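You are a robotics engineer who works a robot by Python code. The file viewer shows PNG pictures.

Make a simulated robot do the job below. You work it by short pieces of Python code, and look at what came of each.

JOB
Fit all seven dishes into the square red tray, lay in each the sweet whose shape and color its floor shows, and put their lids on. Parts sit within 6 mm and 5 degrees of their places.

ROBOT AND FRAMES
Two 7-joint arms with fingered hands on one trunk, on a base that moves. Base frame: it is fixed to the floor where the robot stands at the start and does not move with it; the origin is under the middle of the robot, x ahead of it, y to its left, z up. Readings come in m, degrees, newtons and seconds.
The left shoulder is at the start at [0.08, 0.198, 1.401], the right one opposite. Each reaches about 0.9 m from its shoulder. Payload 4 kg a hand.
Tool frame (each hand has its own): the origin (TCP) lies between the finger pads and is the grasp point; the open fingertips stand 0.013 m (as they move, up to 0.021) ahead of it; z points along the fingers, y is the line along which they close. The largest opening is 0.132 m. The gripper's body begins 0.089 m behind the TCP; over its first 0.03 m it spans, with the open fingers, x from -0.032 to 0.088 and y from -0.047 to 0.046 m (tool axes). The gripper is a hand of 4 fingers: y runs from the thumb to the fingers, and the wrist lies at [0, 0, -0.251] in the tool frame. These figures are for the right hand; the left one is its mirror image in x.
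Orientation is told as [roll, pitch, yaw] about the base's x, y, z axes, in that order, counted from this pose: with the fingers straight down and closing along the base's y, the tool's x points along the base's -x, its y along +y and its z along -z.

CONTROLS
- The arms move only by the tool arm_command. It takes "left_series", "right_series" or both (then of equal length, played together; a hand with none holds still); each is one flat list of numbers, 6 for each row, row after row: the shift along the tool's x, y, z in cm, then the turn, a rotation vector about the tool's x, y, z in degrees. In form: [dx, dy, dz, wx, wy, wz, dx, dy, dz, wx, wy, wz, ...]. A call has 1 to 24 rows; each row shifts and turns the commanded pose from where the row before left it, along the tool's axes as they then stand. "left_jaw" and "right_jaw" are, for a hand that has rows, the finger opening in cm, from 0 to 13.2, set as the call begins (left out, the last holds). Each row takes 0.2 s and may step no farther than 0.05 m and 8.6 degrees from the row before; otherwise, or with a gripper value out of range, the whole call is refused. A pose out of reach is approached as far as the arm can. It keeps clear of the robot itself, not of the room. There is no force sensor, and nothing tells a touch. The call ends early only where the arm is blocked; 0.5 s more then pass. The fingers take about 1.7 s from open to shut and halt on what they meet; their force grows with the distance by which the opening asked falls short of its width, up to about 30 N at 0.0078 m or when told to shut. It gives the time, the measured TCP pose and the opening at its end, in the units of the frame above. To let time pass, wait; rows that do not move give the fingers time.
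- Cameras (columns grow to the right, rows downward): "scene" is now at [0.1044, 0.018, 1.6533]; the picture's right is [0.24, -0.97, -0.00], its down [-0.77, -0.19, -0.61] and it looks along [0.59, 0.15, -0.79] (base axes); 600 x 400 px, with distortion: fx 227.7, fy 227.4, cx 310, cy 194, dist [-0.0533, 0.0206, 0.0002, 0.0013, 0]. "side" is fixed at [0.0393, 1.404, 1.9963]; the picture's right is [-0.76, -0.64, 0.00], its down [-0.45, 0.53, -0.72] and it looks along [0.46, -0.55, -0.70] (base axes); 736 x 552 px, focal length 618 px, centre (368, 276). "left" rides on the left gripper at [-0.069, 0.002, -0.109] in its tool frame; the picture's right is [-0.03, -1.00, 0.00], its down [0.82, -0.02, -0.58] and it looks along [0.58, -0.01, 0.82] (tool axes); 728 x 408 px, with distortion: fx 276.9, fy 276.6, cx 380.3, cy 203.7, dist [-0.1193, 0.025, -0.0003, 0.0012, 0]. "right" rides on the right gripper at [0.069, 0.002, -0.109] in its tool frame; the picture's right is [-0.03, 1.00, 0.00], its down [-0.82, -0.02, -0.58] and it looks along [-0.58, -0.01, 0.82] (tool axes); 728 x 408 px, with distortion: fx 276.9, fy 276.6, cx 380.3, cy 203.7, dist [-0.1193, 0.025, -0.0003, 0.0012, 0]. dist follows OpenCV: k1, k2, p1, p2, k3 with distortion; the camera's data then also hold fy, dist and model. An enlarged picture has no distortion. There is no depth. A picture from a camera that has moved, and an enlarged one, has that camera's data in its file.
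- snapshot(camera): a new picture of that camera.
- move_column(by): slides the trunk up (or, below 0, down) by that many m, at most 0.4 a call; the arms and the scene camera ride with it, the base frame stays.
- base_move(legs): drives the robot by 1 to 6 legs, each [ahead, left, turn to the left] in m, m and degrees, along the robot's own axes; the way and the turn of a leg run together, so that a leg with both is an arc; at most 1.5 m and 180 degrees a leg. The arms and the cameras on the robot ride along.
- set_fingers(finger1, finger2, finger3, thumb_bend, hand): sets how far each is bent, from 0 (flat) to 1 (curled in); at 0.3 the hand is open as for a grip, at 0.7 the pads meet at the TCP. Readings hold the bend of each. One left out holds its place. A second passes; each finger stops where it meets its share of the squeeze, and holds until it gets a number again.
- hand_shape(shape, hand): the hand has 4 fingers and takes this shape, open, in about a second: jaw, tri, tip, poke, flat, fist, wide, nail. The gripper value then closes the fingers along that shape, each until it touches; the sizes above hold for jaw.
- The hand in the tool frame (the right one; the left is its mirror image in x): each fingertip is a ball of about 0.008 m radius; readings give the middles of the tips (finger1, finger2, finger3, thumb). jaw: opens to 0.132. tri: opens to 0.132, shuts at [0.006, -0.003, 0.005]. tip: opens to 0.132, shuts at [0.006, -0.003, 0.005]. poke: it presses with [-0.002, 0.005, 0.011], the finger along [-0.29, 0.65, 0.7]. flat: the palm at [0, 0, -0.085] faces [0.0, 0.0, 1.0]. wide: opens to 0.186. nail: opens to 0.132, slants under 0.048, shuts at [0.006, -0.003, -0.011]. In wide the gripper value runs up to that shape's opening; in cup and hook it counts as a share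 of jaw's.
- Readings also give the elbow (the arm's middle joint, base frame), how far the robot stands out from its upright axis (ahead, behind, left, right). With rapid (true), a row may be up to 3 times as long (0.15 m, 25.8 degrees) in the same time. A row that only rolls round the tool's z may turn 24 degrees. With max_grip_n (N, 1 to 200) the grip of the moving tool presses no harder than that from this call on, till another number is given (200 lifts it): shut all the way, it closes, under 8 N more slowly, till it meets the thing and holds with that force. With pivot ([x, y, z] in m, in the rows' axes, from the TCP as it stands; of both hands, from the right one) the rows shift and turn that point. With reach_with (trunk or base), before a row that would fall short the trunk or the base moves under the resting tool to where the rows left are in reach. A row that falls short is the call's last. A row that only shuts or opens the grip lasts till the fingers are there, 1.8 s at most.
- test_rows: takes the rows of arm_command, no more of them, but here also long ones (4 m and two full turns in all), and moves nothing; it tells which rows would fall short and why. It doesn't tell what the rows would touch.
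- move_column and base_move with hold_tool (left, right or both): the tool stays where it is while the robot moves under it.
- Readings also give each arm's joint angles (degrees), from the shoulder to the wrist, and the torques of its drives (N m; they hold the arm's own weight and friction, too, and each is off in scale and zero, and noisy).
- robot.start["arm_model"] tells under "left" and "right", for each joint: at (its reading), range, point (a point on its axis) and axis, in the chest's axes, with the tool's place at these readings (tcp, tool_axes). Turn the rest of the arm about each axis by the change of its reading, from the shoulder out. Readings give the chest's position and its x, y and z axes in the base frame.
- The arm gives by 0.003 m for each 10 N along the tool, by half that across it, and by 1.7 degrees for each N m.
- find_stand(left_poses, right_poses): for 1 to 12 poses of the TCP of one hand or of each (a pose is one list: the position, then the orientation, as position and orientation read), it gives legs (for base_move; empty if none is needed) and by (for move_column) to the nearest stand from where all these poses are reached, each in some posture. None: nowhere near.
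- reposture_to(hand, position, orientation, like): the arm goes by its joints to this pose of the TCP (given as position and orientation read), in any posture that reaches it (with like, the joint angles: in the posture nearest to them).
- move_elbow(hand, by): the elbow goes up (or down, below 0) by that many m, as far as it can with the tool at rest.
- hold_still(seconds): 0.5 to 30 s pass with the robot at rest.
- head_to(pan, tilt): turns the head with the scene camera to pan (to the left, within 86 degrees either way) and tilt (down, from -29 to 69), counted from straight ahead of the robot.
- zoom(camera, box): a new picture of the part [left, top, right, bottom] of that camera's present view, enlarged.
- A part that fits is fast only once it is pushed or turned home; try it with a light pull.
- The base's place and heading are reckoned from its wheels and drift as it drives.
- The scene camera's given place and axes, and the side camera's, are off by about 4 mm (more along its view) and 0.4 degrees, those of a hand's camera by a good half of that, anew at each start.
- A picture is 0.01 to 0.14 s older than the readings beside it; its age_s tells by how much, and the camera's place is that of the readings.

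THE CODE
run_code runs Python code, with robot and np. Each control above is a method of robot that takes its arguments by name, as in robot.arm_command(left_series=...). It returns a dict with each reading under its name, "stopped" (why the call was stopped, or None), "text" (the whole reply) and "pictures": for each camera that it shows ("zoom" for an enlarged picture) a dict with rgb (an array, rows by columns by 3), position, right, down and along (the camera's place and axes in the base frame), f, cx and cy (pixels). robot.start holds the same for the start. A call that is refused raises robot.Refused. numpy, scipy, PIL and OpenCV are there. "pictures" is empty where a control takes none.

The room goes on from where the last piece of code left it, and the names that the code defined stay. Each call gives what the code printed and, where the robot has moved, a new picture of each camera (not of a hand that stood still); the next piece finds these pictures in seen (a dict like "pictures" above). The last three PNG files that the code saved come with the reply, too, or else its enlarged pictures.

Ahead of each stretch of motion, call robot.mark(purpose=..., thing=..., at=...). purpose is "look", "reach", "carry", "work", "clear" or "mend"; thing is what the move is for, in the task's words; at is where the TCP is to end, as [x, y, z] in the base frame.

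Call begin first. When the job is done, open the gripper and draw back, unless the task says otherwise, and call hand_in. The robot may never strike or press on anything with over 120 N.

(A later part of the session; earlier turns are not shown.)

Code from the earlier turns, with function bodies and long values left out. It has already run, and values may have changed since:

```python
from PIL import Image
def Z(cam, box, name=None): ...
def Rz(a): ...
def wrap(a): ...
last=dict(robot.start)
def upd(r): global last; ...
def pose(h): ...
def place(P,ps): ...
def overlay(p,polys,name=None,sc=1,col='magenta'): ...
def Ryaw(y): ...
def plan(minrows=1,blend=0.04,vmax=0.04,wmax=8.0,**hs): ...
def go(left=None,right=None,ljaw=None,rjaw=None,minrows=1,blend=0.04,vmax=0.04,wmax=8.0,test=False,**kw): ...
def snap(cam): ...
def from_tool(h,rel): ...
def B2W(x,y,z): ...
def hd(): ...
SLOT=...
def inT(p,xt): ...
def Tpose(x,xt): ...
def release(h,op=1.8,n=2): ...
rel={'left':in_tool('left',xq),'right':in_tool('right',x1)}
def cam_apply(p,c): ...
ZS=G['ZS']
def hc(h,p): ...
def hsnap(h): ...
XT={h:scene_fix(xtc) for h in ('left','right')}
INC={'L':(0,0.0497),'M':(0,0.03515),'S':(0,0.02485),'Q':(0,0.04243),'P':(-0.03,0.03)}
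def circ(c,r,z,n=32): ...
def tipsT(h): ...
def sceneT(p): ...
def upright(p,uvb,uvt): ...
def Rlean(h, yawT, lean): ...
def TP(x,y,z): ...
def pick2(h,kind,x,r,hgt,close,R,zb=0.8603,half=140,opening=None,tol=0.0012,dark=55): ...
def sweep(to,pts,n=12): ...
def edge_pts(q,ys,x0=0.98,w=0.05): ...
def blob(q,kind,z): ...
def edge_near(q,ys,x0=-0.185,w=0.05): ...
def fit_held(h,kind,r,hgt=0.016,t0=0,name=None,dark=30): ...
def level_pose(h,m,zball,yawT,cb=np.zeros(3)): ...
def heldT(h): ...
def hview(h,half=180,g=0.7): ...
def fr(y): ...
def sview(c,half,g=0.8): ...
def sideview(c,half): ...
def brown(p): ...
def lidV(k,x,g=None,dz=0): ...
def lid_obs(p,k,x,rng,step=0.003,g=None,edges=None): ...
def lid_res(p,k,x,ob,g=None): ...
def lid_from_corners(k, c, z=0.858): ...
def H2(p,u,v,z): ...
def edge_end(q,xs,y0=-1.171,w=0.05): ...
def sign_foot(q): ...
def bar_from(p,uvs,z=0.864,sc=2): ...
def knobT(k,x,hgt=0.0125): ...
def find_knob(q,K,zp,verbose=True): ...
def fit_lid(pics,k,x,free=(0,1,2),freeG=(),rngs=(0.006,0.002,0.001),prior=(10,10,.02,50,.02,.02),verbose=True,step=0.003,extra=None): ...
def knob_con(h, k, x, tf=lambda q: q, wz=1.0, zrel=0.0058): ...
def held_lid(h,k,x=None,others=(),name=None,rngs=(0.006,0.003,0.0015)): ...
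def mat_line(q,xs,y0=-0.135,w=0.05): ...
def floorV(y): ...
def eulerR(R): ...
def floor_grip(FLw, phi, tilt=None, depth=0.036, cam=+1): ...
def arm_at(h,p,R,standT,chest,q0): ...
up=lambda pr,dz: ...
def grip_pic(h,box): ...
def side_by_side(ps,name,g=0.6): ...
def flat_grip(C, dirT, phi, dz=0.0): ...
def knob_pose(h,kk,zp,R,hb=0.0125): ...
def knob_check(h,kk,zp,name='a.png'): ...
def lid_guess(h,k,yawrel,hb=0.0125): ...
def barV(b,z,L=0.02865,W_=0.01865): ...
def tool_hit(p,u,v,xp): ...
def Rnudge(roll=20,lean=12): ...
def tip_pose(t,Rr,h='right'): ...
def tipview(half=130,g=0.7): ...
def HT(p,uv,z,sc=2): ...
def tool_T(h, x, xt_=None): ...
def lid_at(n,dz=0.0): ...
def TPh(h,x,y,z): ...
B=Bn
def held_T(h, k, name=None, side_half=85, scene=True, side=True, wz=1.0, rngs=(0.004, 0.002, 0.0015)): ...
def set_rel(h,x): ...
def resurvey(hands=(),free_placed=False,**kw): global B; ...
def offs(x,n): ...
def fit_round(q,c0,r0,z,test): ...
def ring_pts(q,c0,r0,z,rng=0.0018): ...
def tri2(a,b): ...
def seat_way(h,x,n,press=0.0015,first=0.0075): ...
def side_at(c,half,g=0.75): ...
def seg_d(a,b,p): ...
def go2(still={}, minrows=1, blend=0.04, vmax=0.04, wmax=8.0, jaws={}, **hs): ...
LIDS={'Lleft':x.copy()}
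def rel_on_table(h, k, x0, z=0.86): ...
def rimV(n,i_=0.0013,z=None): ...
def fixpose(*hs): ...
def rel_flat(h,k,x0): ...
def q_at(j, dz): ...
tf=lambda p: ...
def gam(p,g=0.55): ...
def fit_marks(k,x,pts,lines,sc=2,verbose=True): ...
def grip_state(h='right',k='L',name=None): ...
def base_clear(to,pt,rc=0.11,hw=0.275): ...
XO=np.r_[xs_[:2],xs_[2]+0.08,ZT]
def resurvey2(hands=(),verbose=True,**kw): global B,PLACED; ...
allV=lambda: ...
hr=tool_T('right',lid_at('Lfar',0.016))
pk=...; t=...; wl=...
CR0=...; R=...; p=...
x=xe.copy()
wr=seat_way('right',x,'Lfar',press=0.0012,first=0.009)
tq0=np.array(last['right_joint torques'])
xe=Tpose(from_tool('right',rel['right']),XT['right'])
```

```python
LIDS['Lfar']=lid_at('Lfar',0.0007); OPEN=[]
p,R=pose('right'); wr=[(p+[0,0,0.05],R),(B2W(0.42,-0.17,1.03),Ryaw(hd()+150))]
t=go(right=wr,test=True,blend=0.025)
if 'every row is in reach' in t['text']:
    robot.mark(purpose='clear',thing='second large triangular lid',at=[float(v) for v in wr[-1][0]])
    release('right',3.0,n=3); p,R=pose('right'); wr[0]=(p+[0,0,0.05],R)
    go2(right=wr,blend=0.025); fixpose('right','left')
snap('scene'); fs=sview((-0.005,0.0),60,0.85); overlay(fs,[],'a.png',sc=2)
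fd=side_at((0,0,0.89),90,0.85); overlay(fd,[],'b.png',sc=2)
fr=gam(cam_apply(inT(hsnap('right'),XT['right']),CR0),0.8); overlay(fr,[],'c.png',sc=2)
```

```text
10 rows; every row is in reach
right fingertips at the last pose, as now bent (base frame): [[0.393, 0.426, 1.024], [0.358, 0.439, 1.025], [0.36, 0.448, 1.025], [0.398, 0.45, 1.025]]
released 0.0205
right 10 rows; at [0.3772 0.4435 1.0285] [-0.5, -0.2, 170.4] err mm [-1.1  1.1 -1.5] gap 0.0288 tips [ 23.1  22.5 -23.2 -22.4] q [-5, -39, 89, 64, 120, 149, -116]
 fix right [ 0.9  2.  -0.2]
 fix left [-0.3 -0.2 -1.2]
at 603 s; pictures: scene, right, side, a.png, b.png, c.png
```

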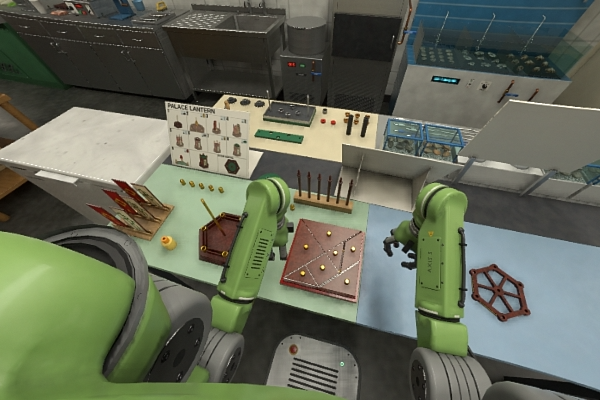

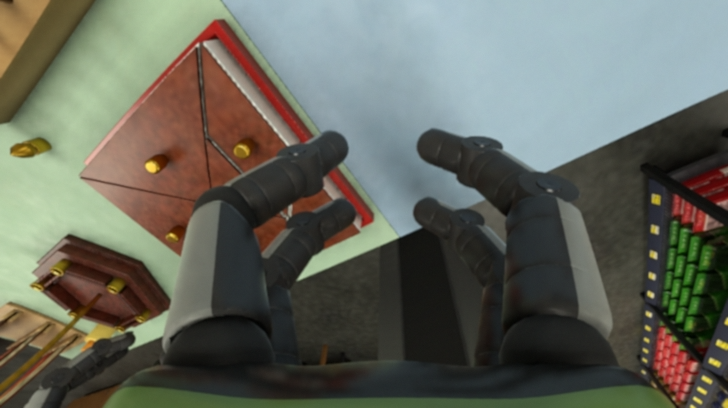

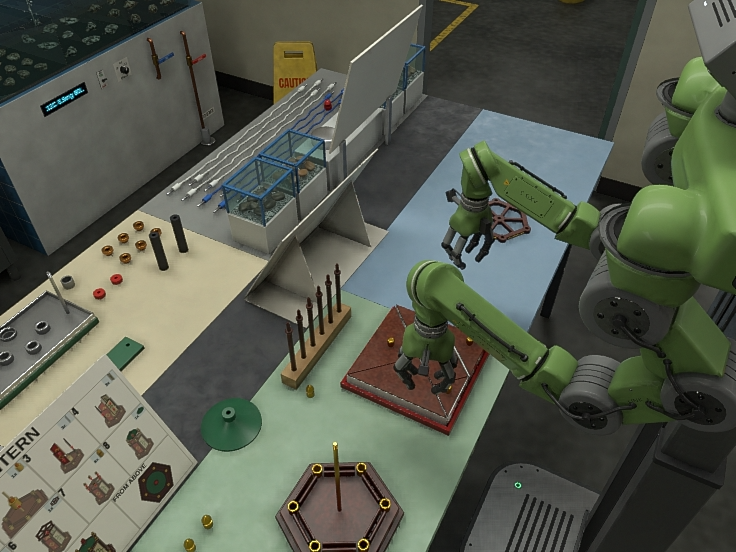

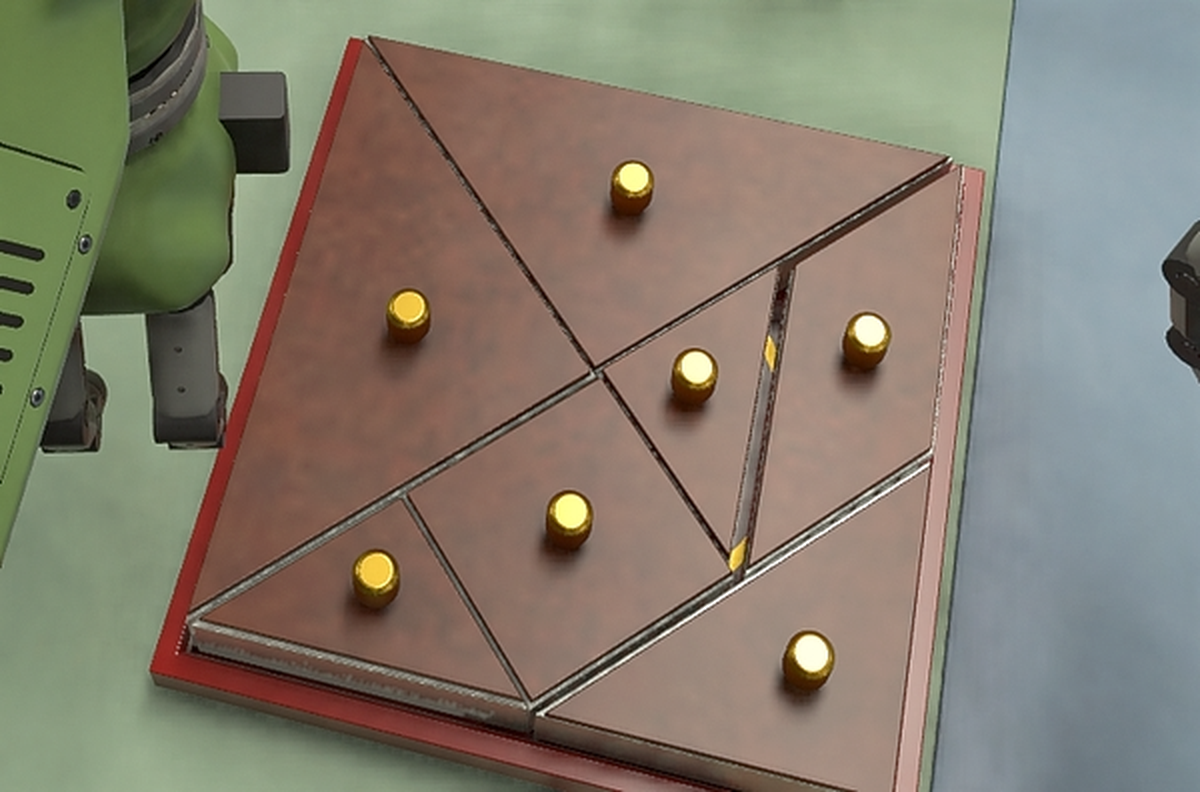

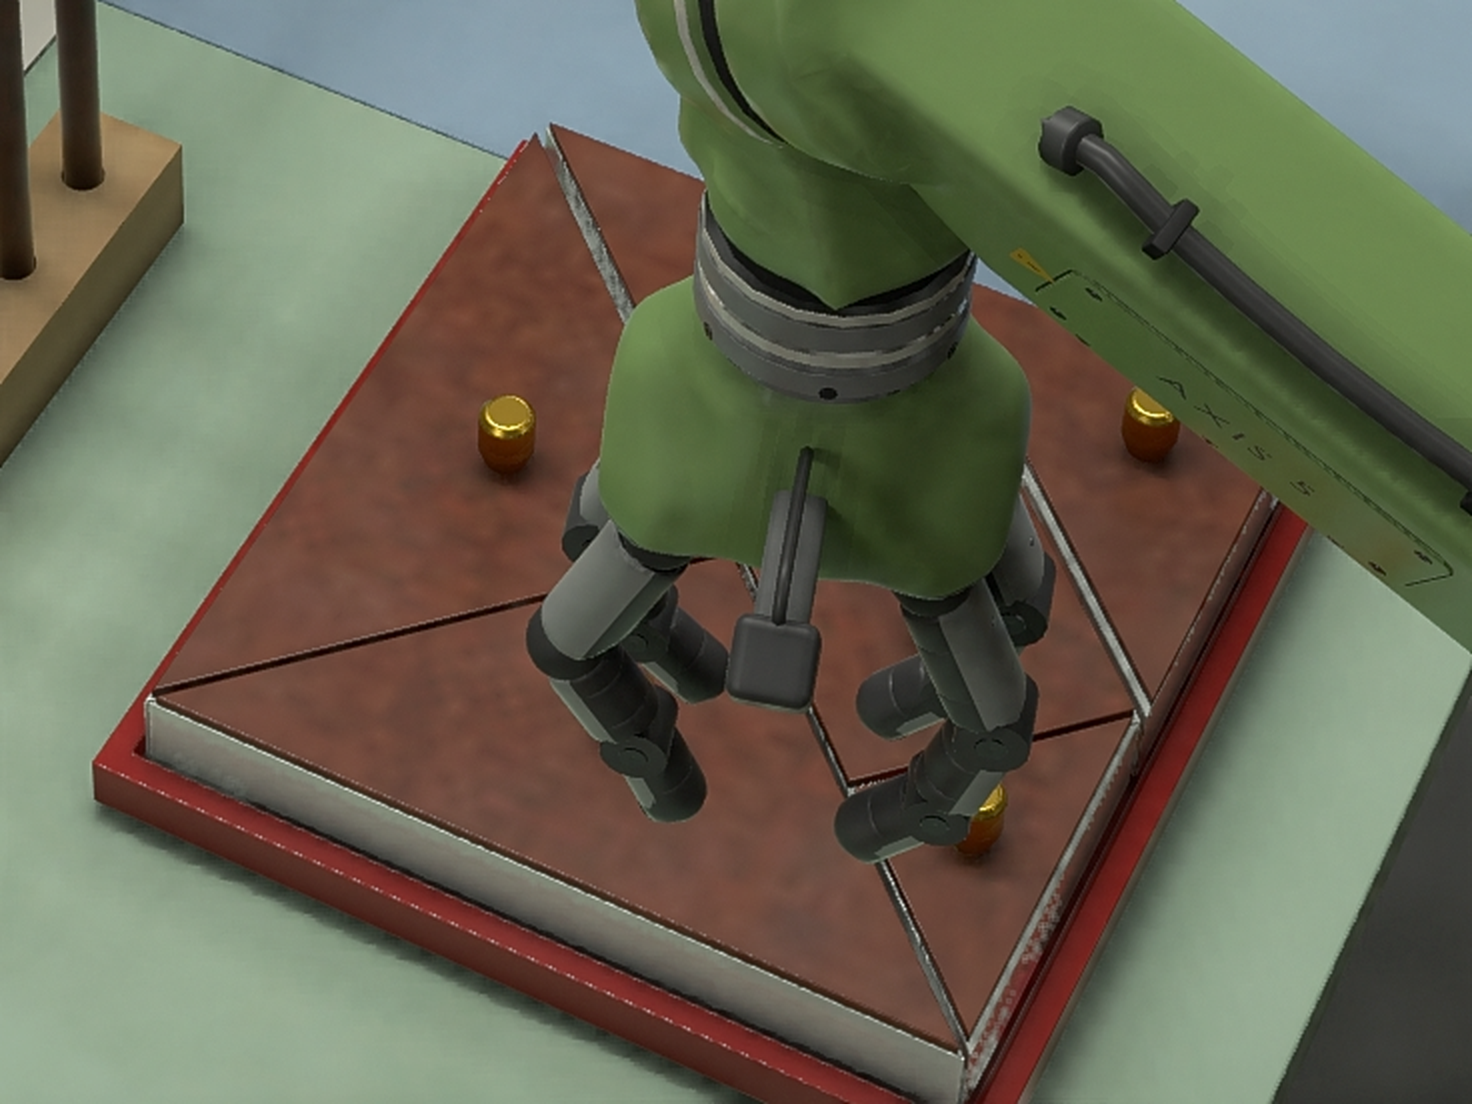

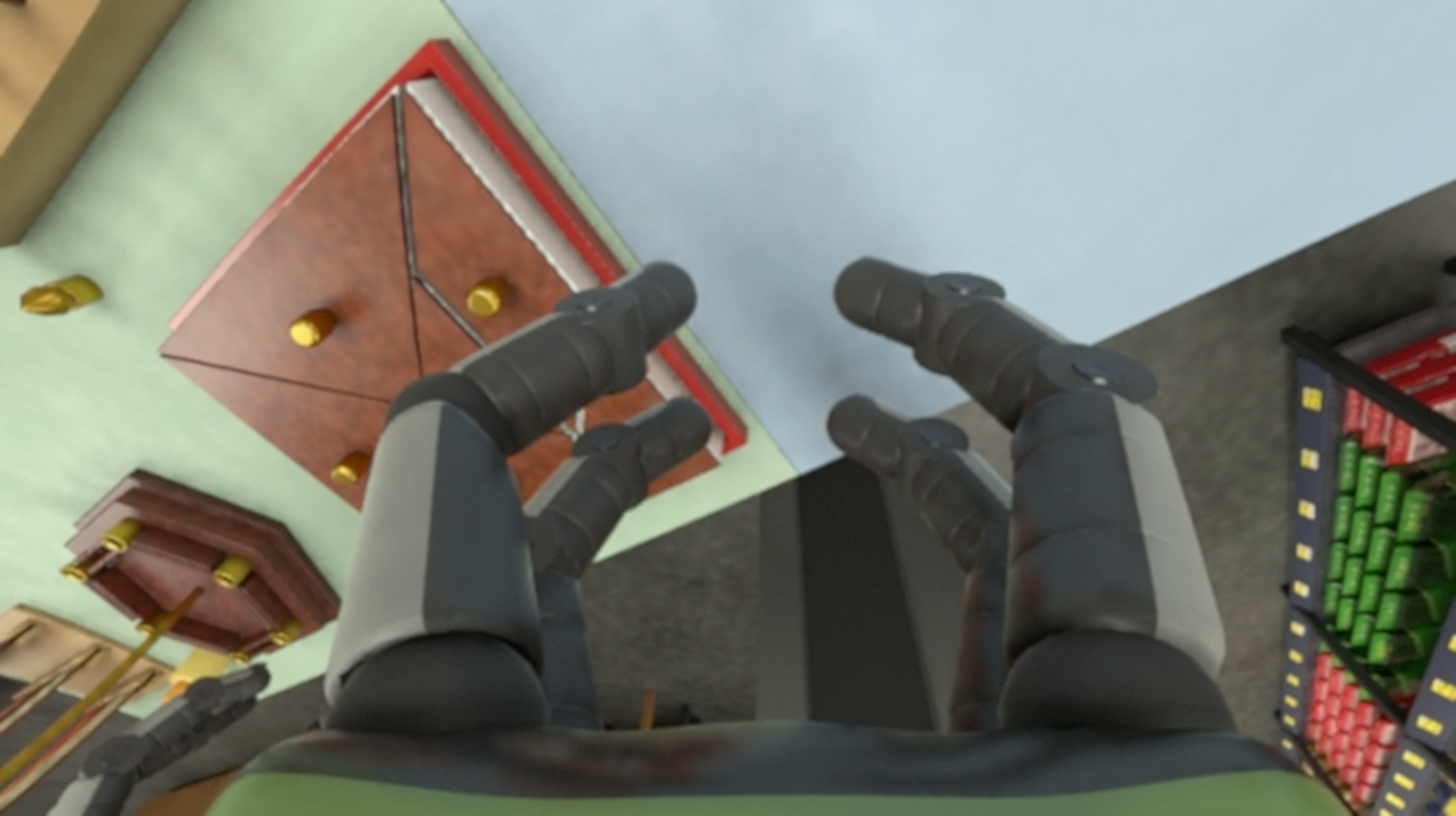

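```python
tops={'Lfar':(633,177),'Lleft':(408,305),'Si':(695,366),'P':(869,329),'Q':(570,509),'Sb':(375,567),'M':(812,650)}
for n,uv in tops.items():
    k_,ps_=SLOT[n]; nom=place([INC[k_]],np.array(ps_,float))[0]; print(n,'knob off mm',((HT(fs,[uv],ZS+0.0036+0.0206)[0]-nom)*1e3).round(1))
edges={'Lfar':((369,37),(947,157),-90),'Lleft':((196,608),(363,42),0),'Si':((733,562),(779,265),0),'P':((750,566),(795,267),0),'Q':((411,494),(592,377),-45),'Sb':((203,621),(521,696),-90),'M':((546,713),(928,466),-45)}
for n,(a,b,ang) in edges.items():
    e=HT(fs,[a,b],ZS+0.0036); d=e[1]-e[0]; print(n,'edge angle off',round(wrap(np.degrees(np.arctan2(d[1],d[0]))-ang),1))
overlay(fs,[lidV(k_,np.r_[ps_,ZS+0.0036,0,0]) for k_,ps_ in SLOT.values()],'a.png',sc=2,col='cyan')
s_start=robot.start['pictures']['side']['rgb']; s_now=snap('side')['rgb']
Image.fromarray(np.hstack([s_start,s_now])).save('b.png')
pl=gam(hc('left',Z('left',[260,80,600,330])),0.75); overlay(pl,[],'c.png',sc=2)
print(last['left_finger_gap'],last['right_finger_gap'],last['left_position'],last['right_position'])
```

```text
Lfar knob off mm [-0.7  2.8]
Lleft knob off mm [0.5 1. ]
Si knob off mm [1.9 2.9]
P knob off mm [0.  0.2]
Q knob off mm [ 1.8 -0.1]
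Sb knob off mm [ 2.6 -1.2]
M knob off mm [-0.2 -0.8]
Lfar edge angle off 0.0
Lleft edge angle off 0.8
Si edge angle off 0.6
P edge angle off 0.5
Q edge angle off 2.2
Sb edge angle off 0.8
M edge angle off 0.0
0.0299 0.0288 [0.20165505134958103, 0.7567286823844224, 1.0171788785292901] [0.3780837634712601, 0.44548020207610883, 1.0282631223383376]
at 603 s; pictures: a.png, b.png, c.png
```

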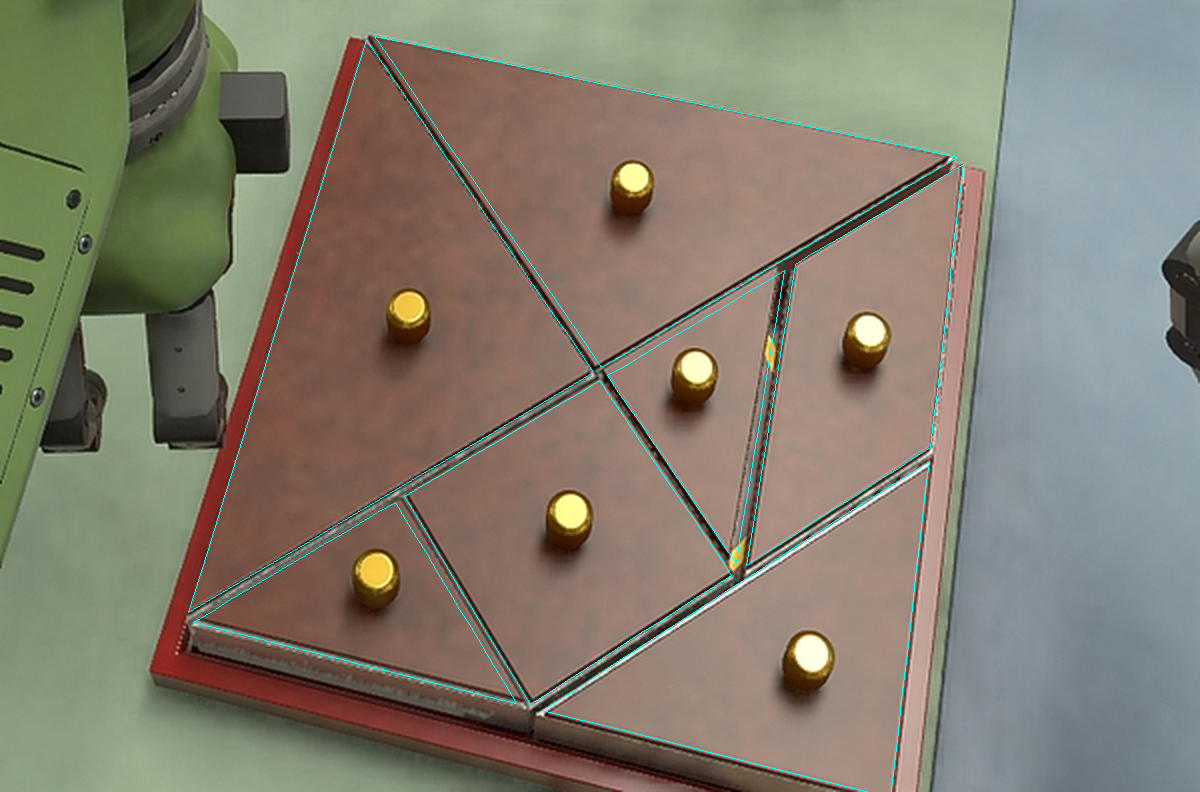

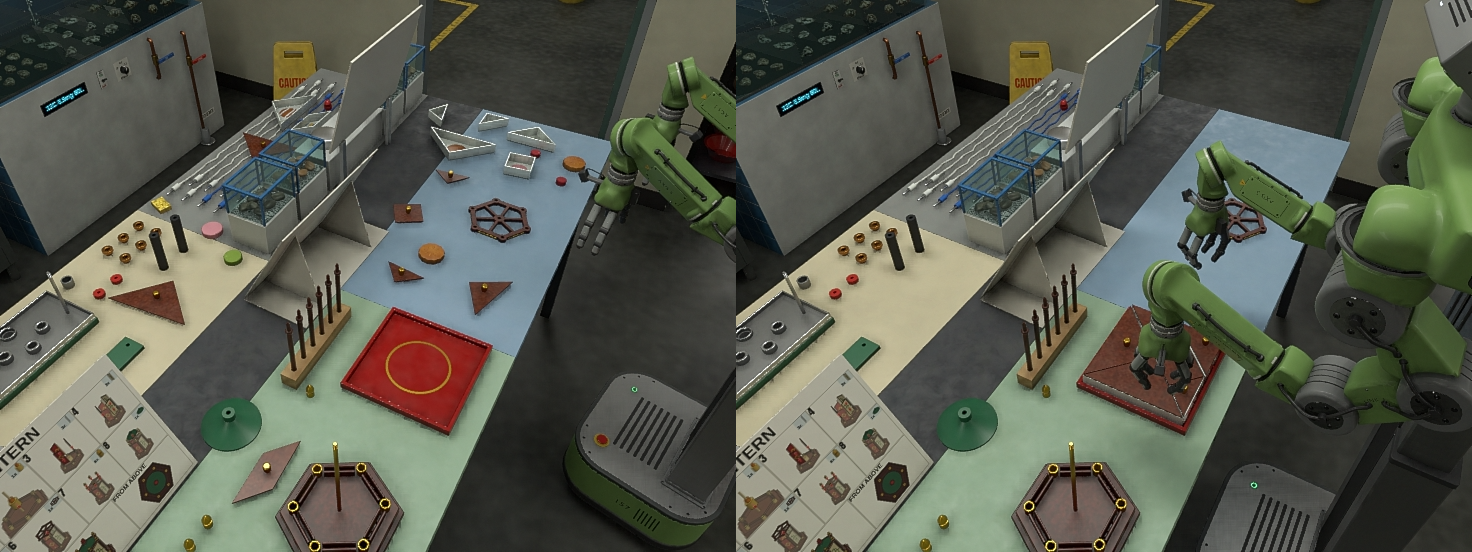

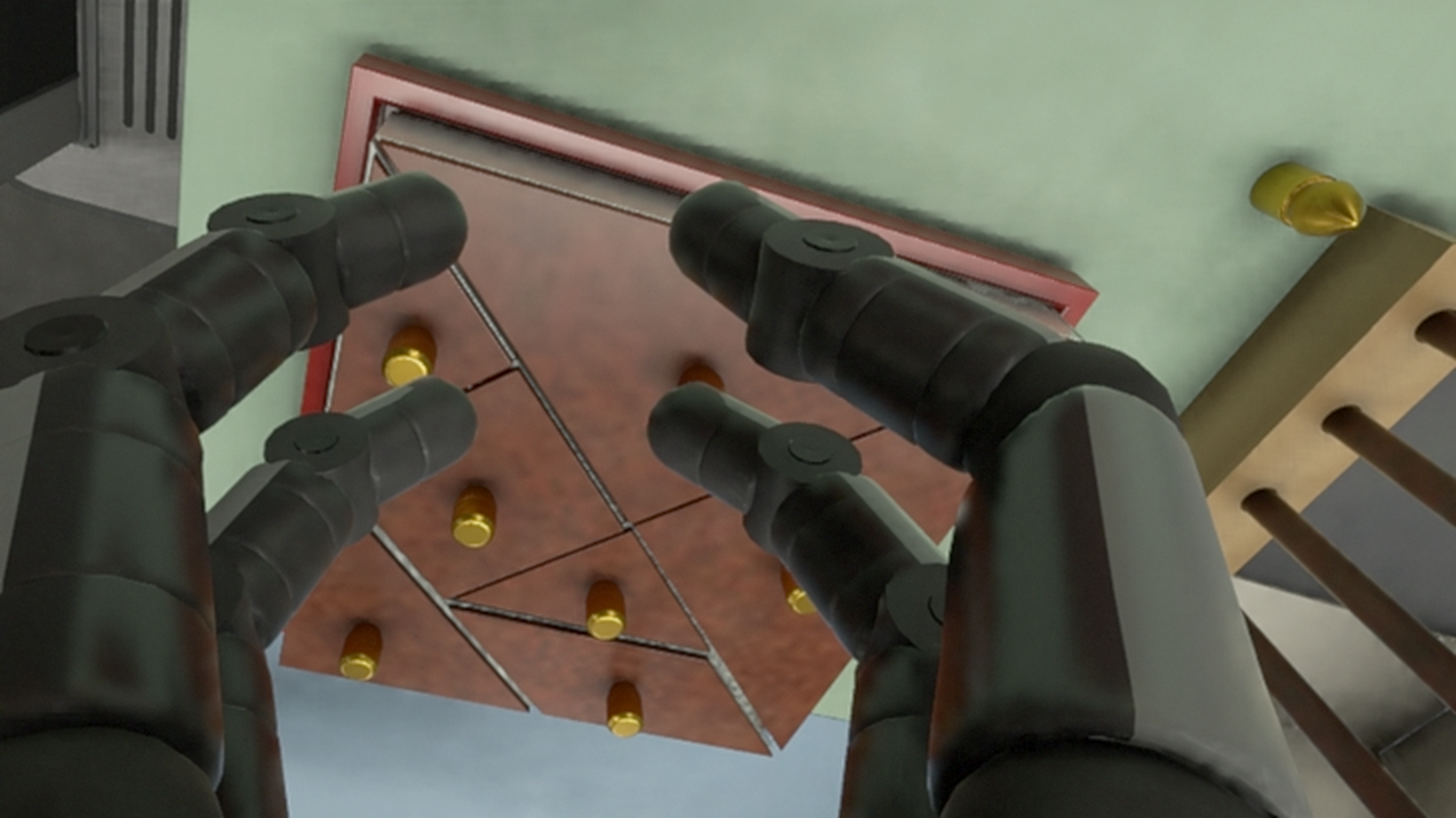

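Request:
hand_in()

```text
Handed in.
```

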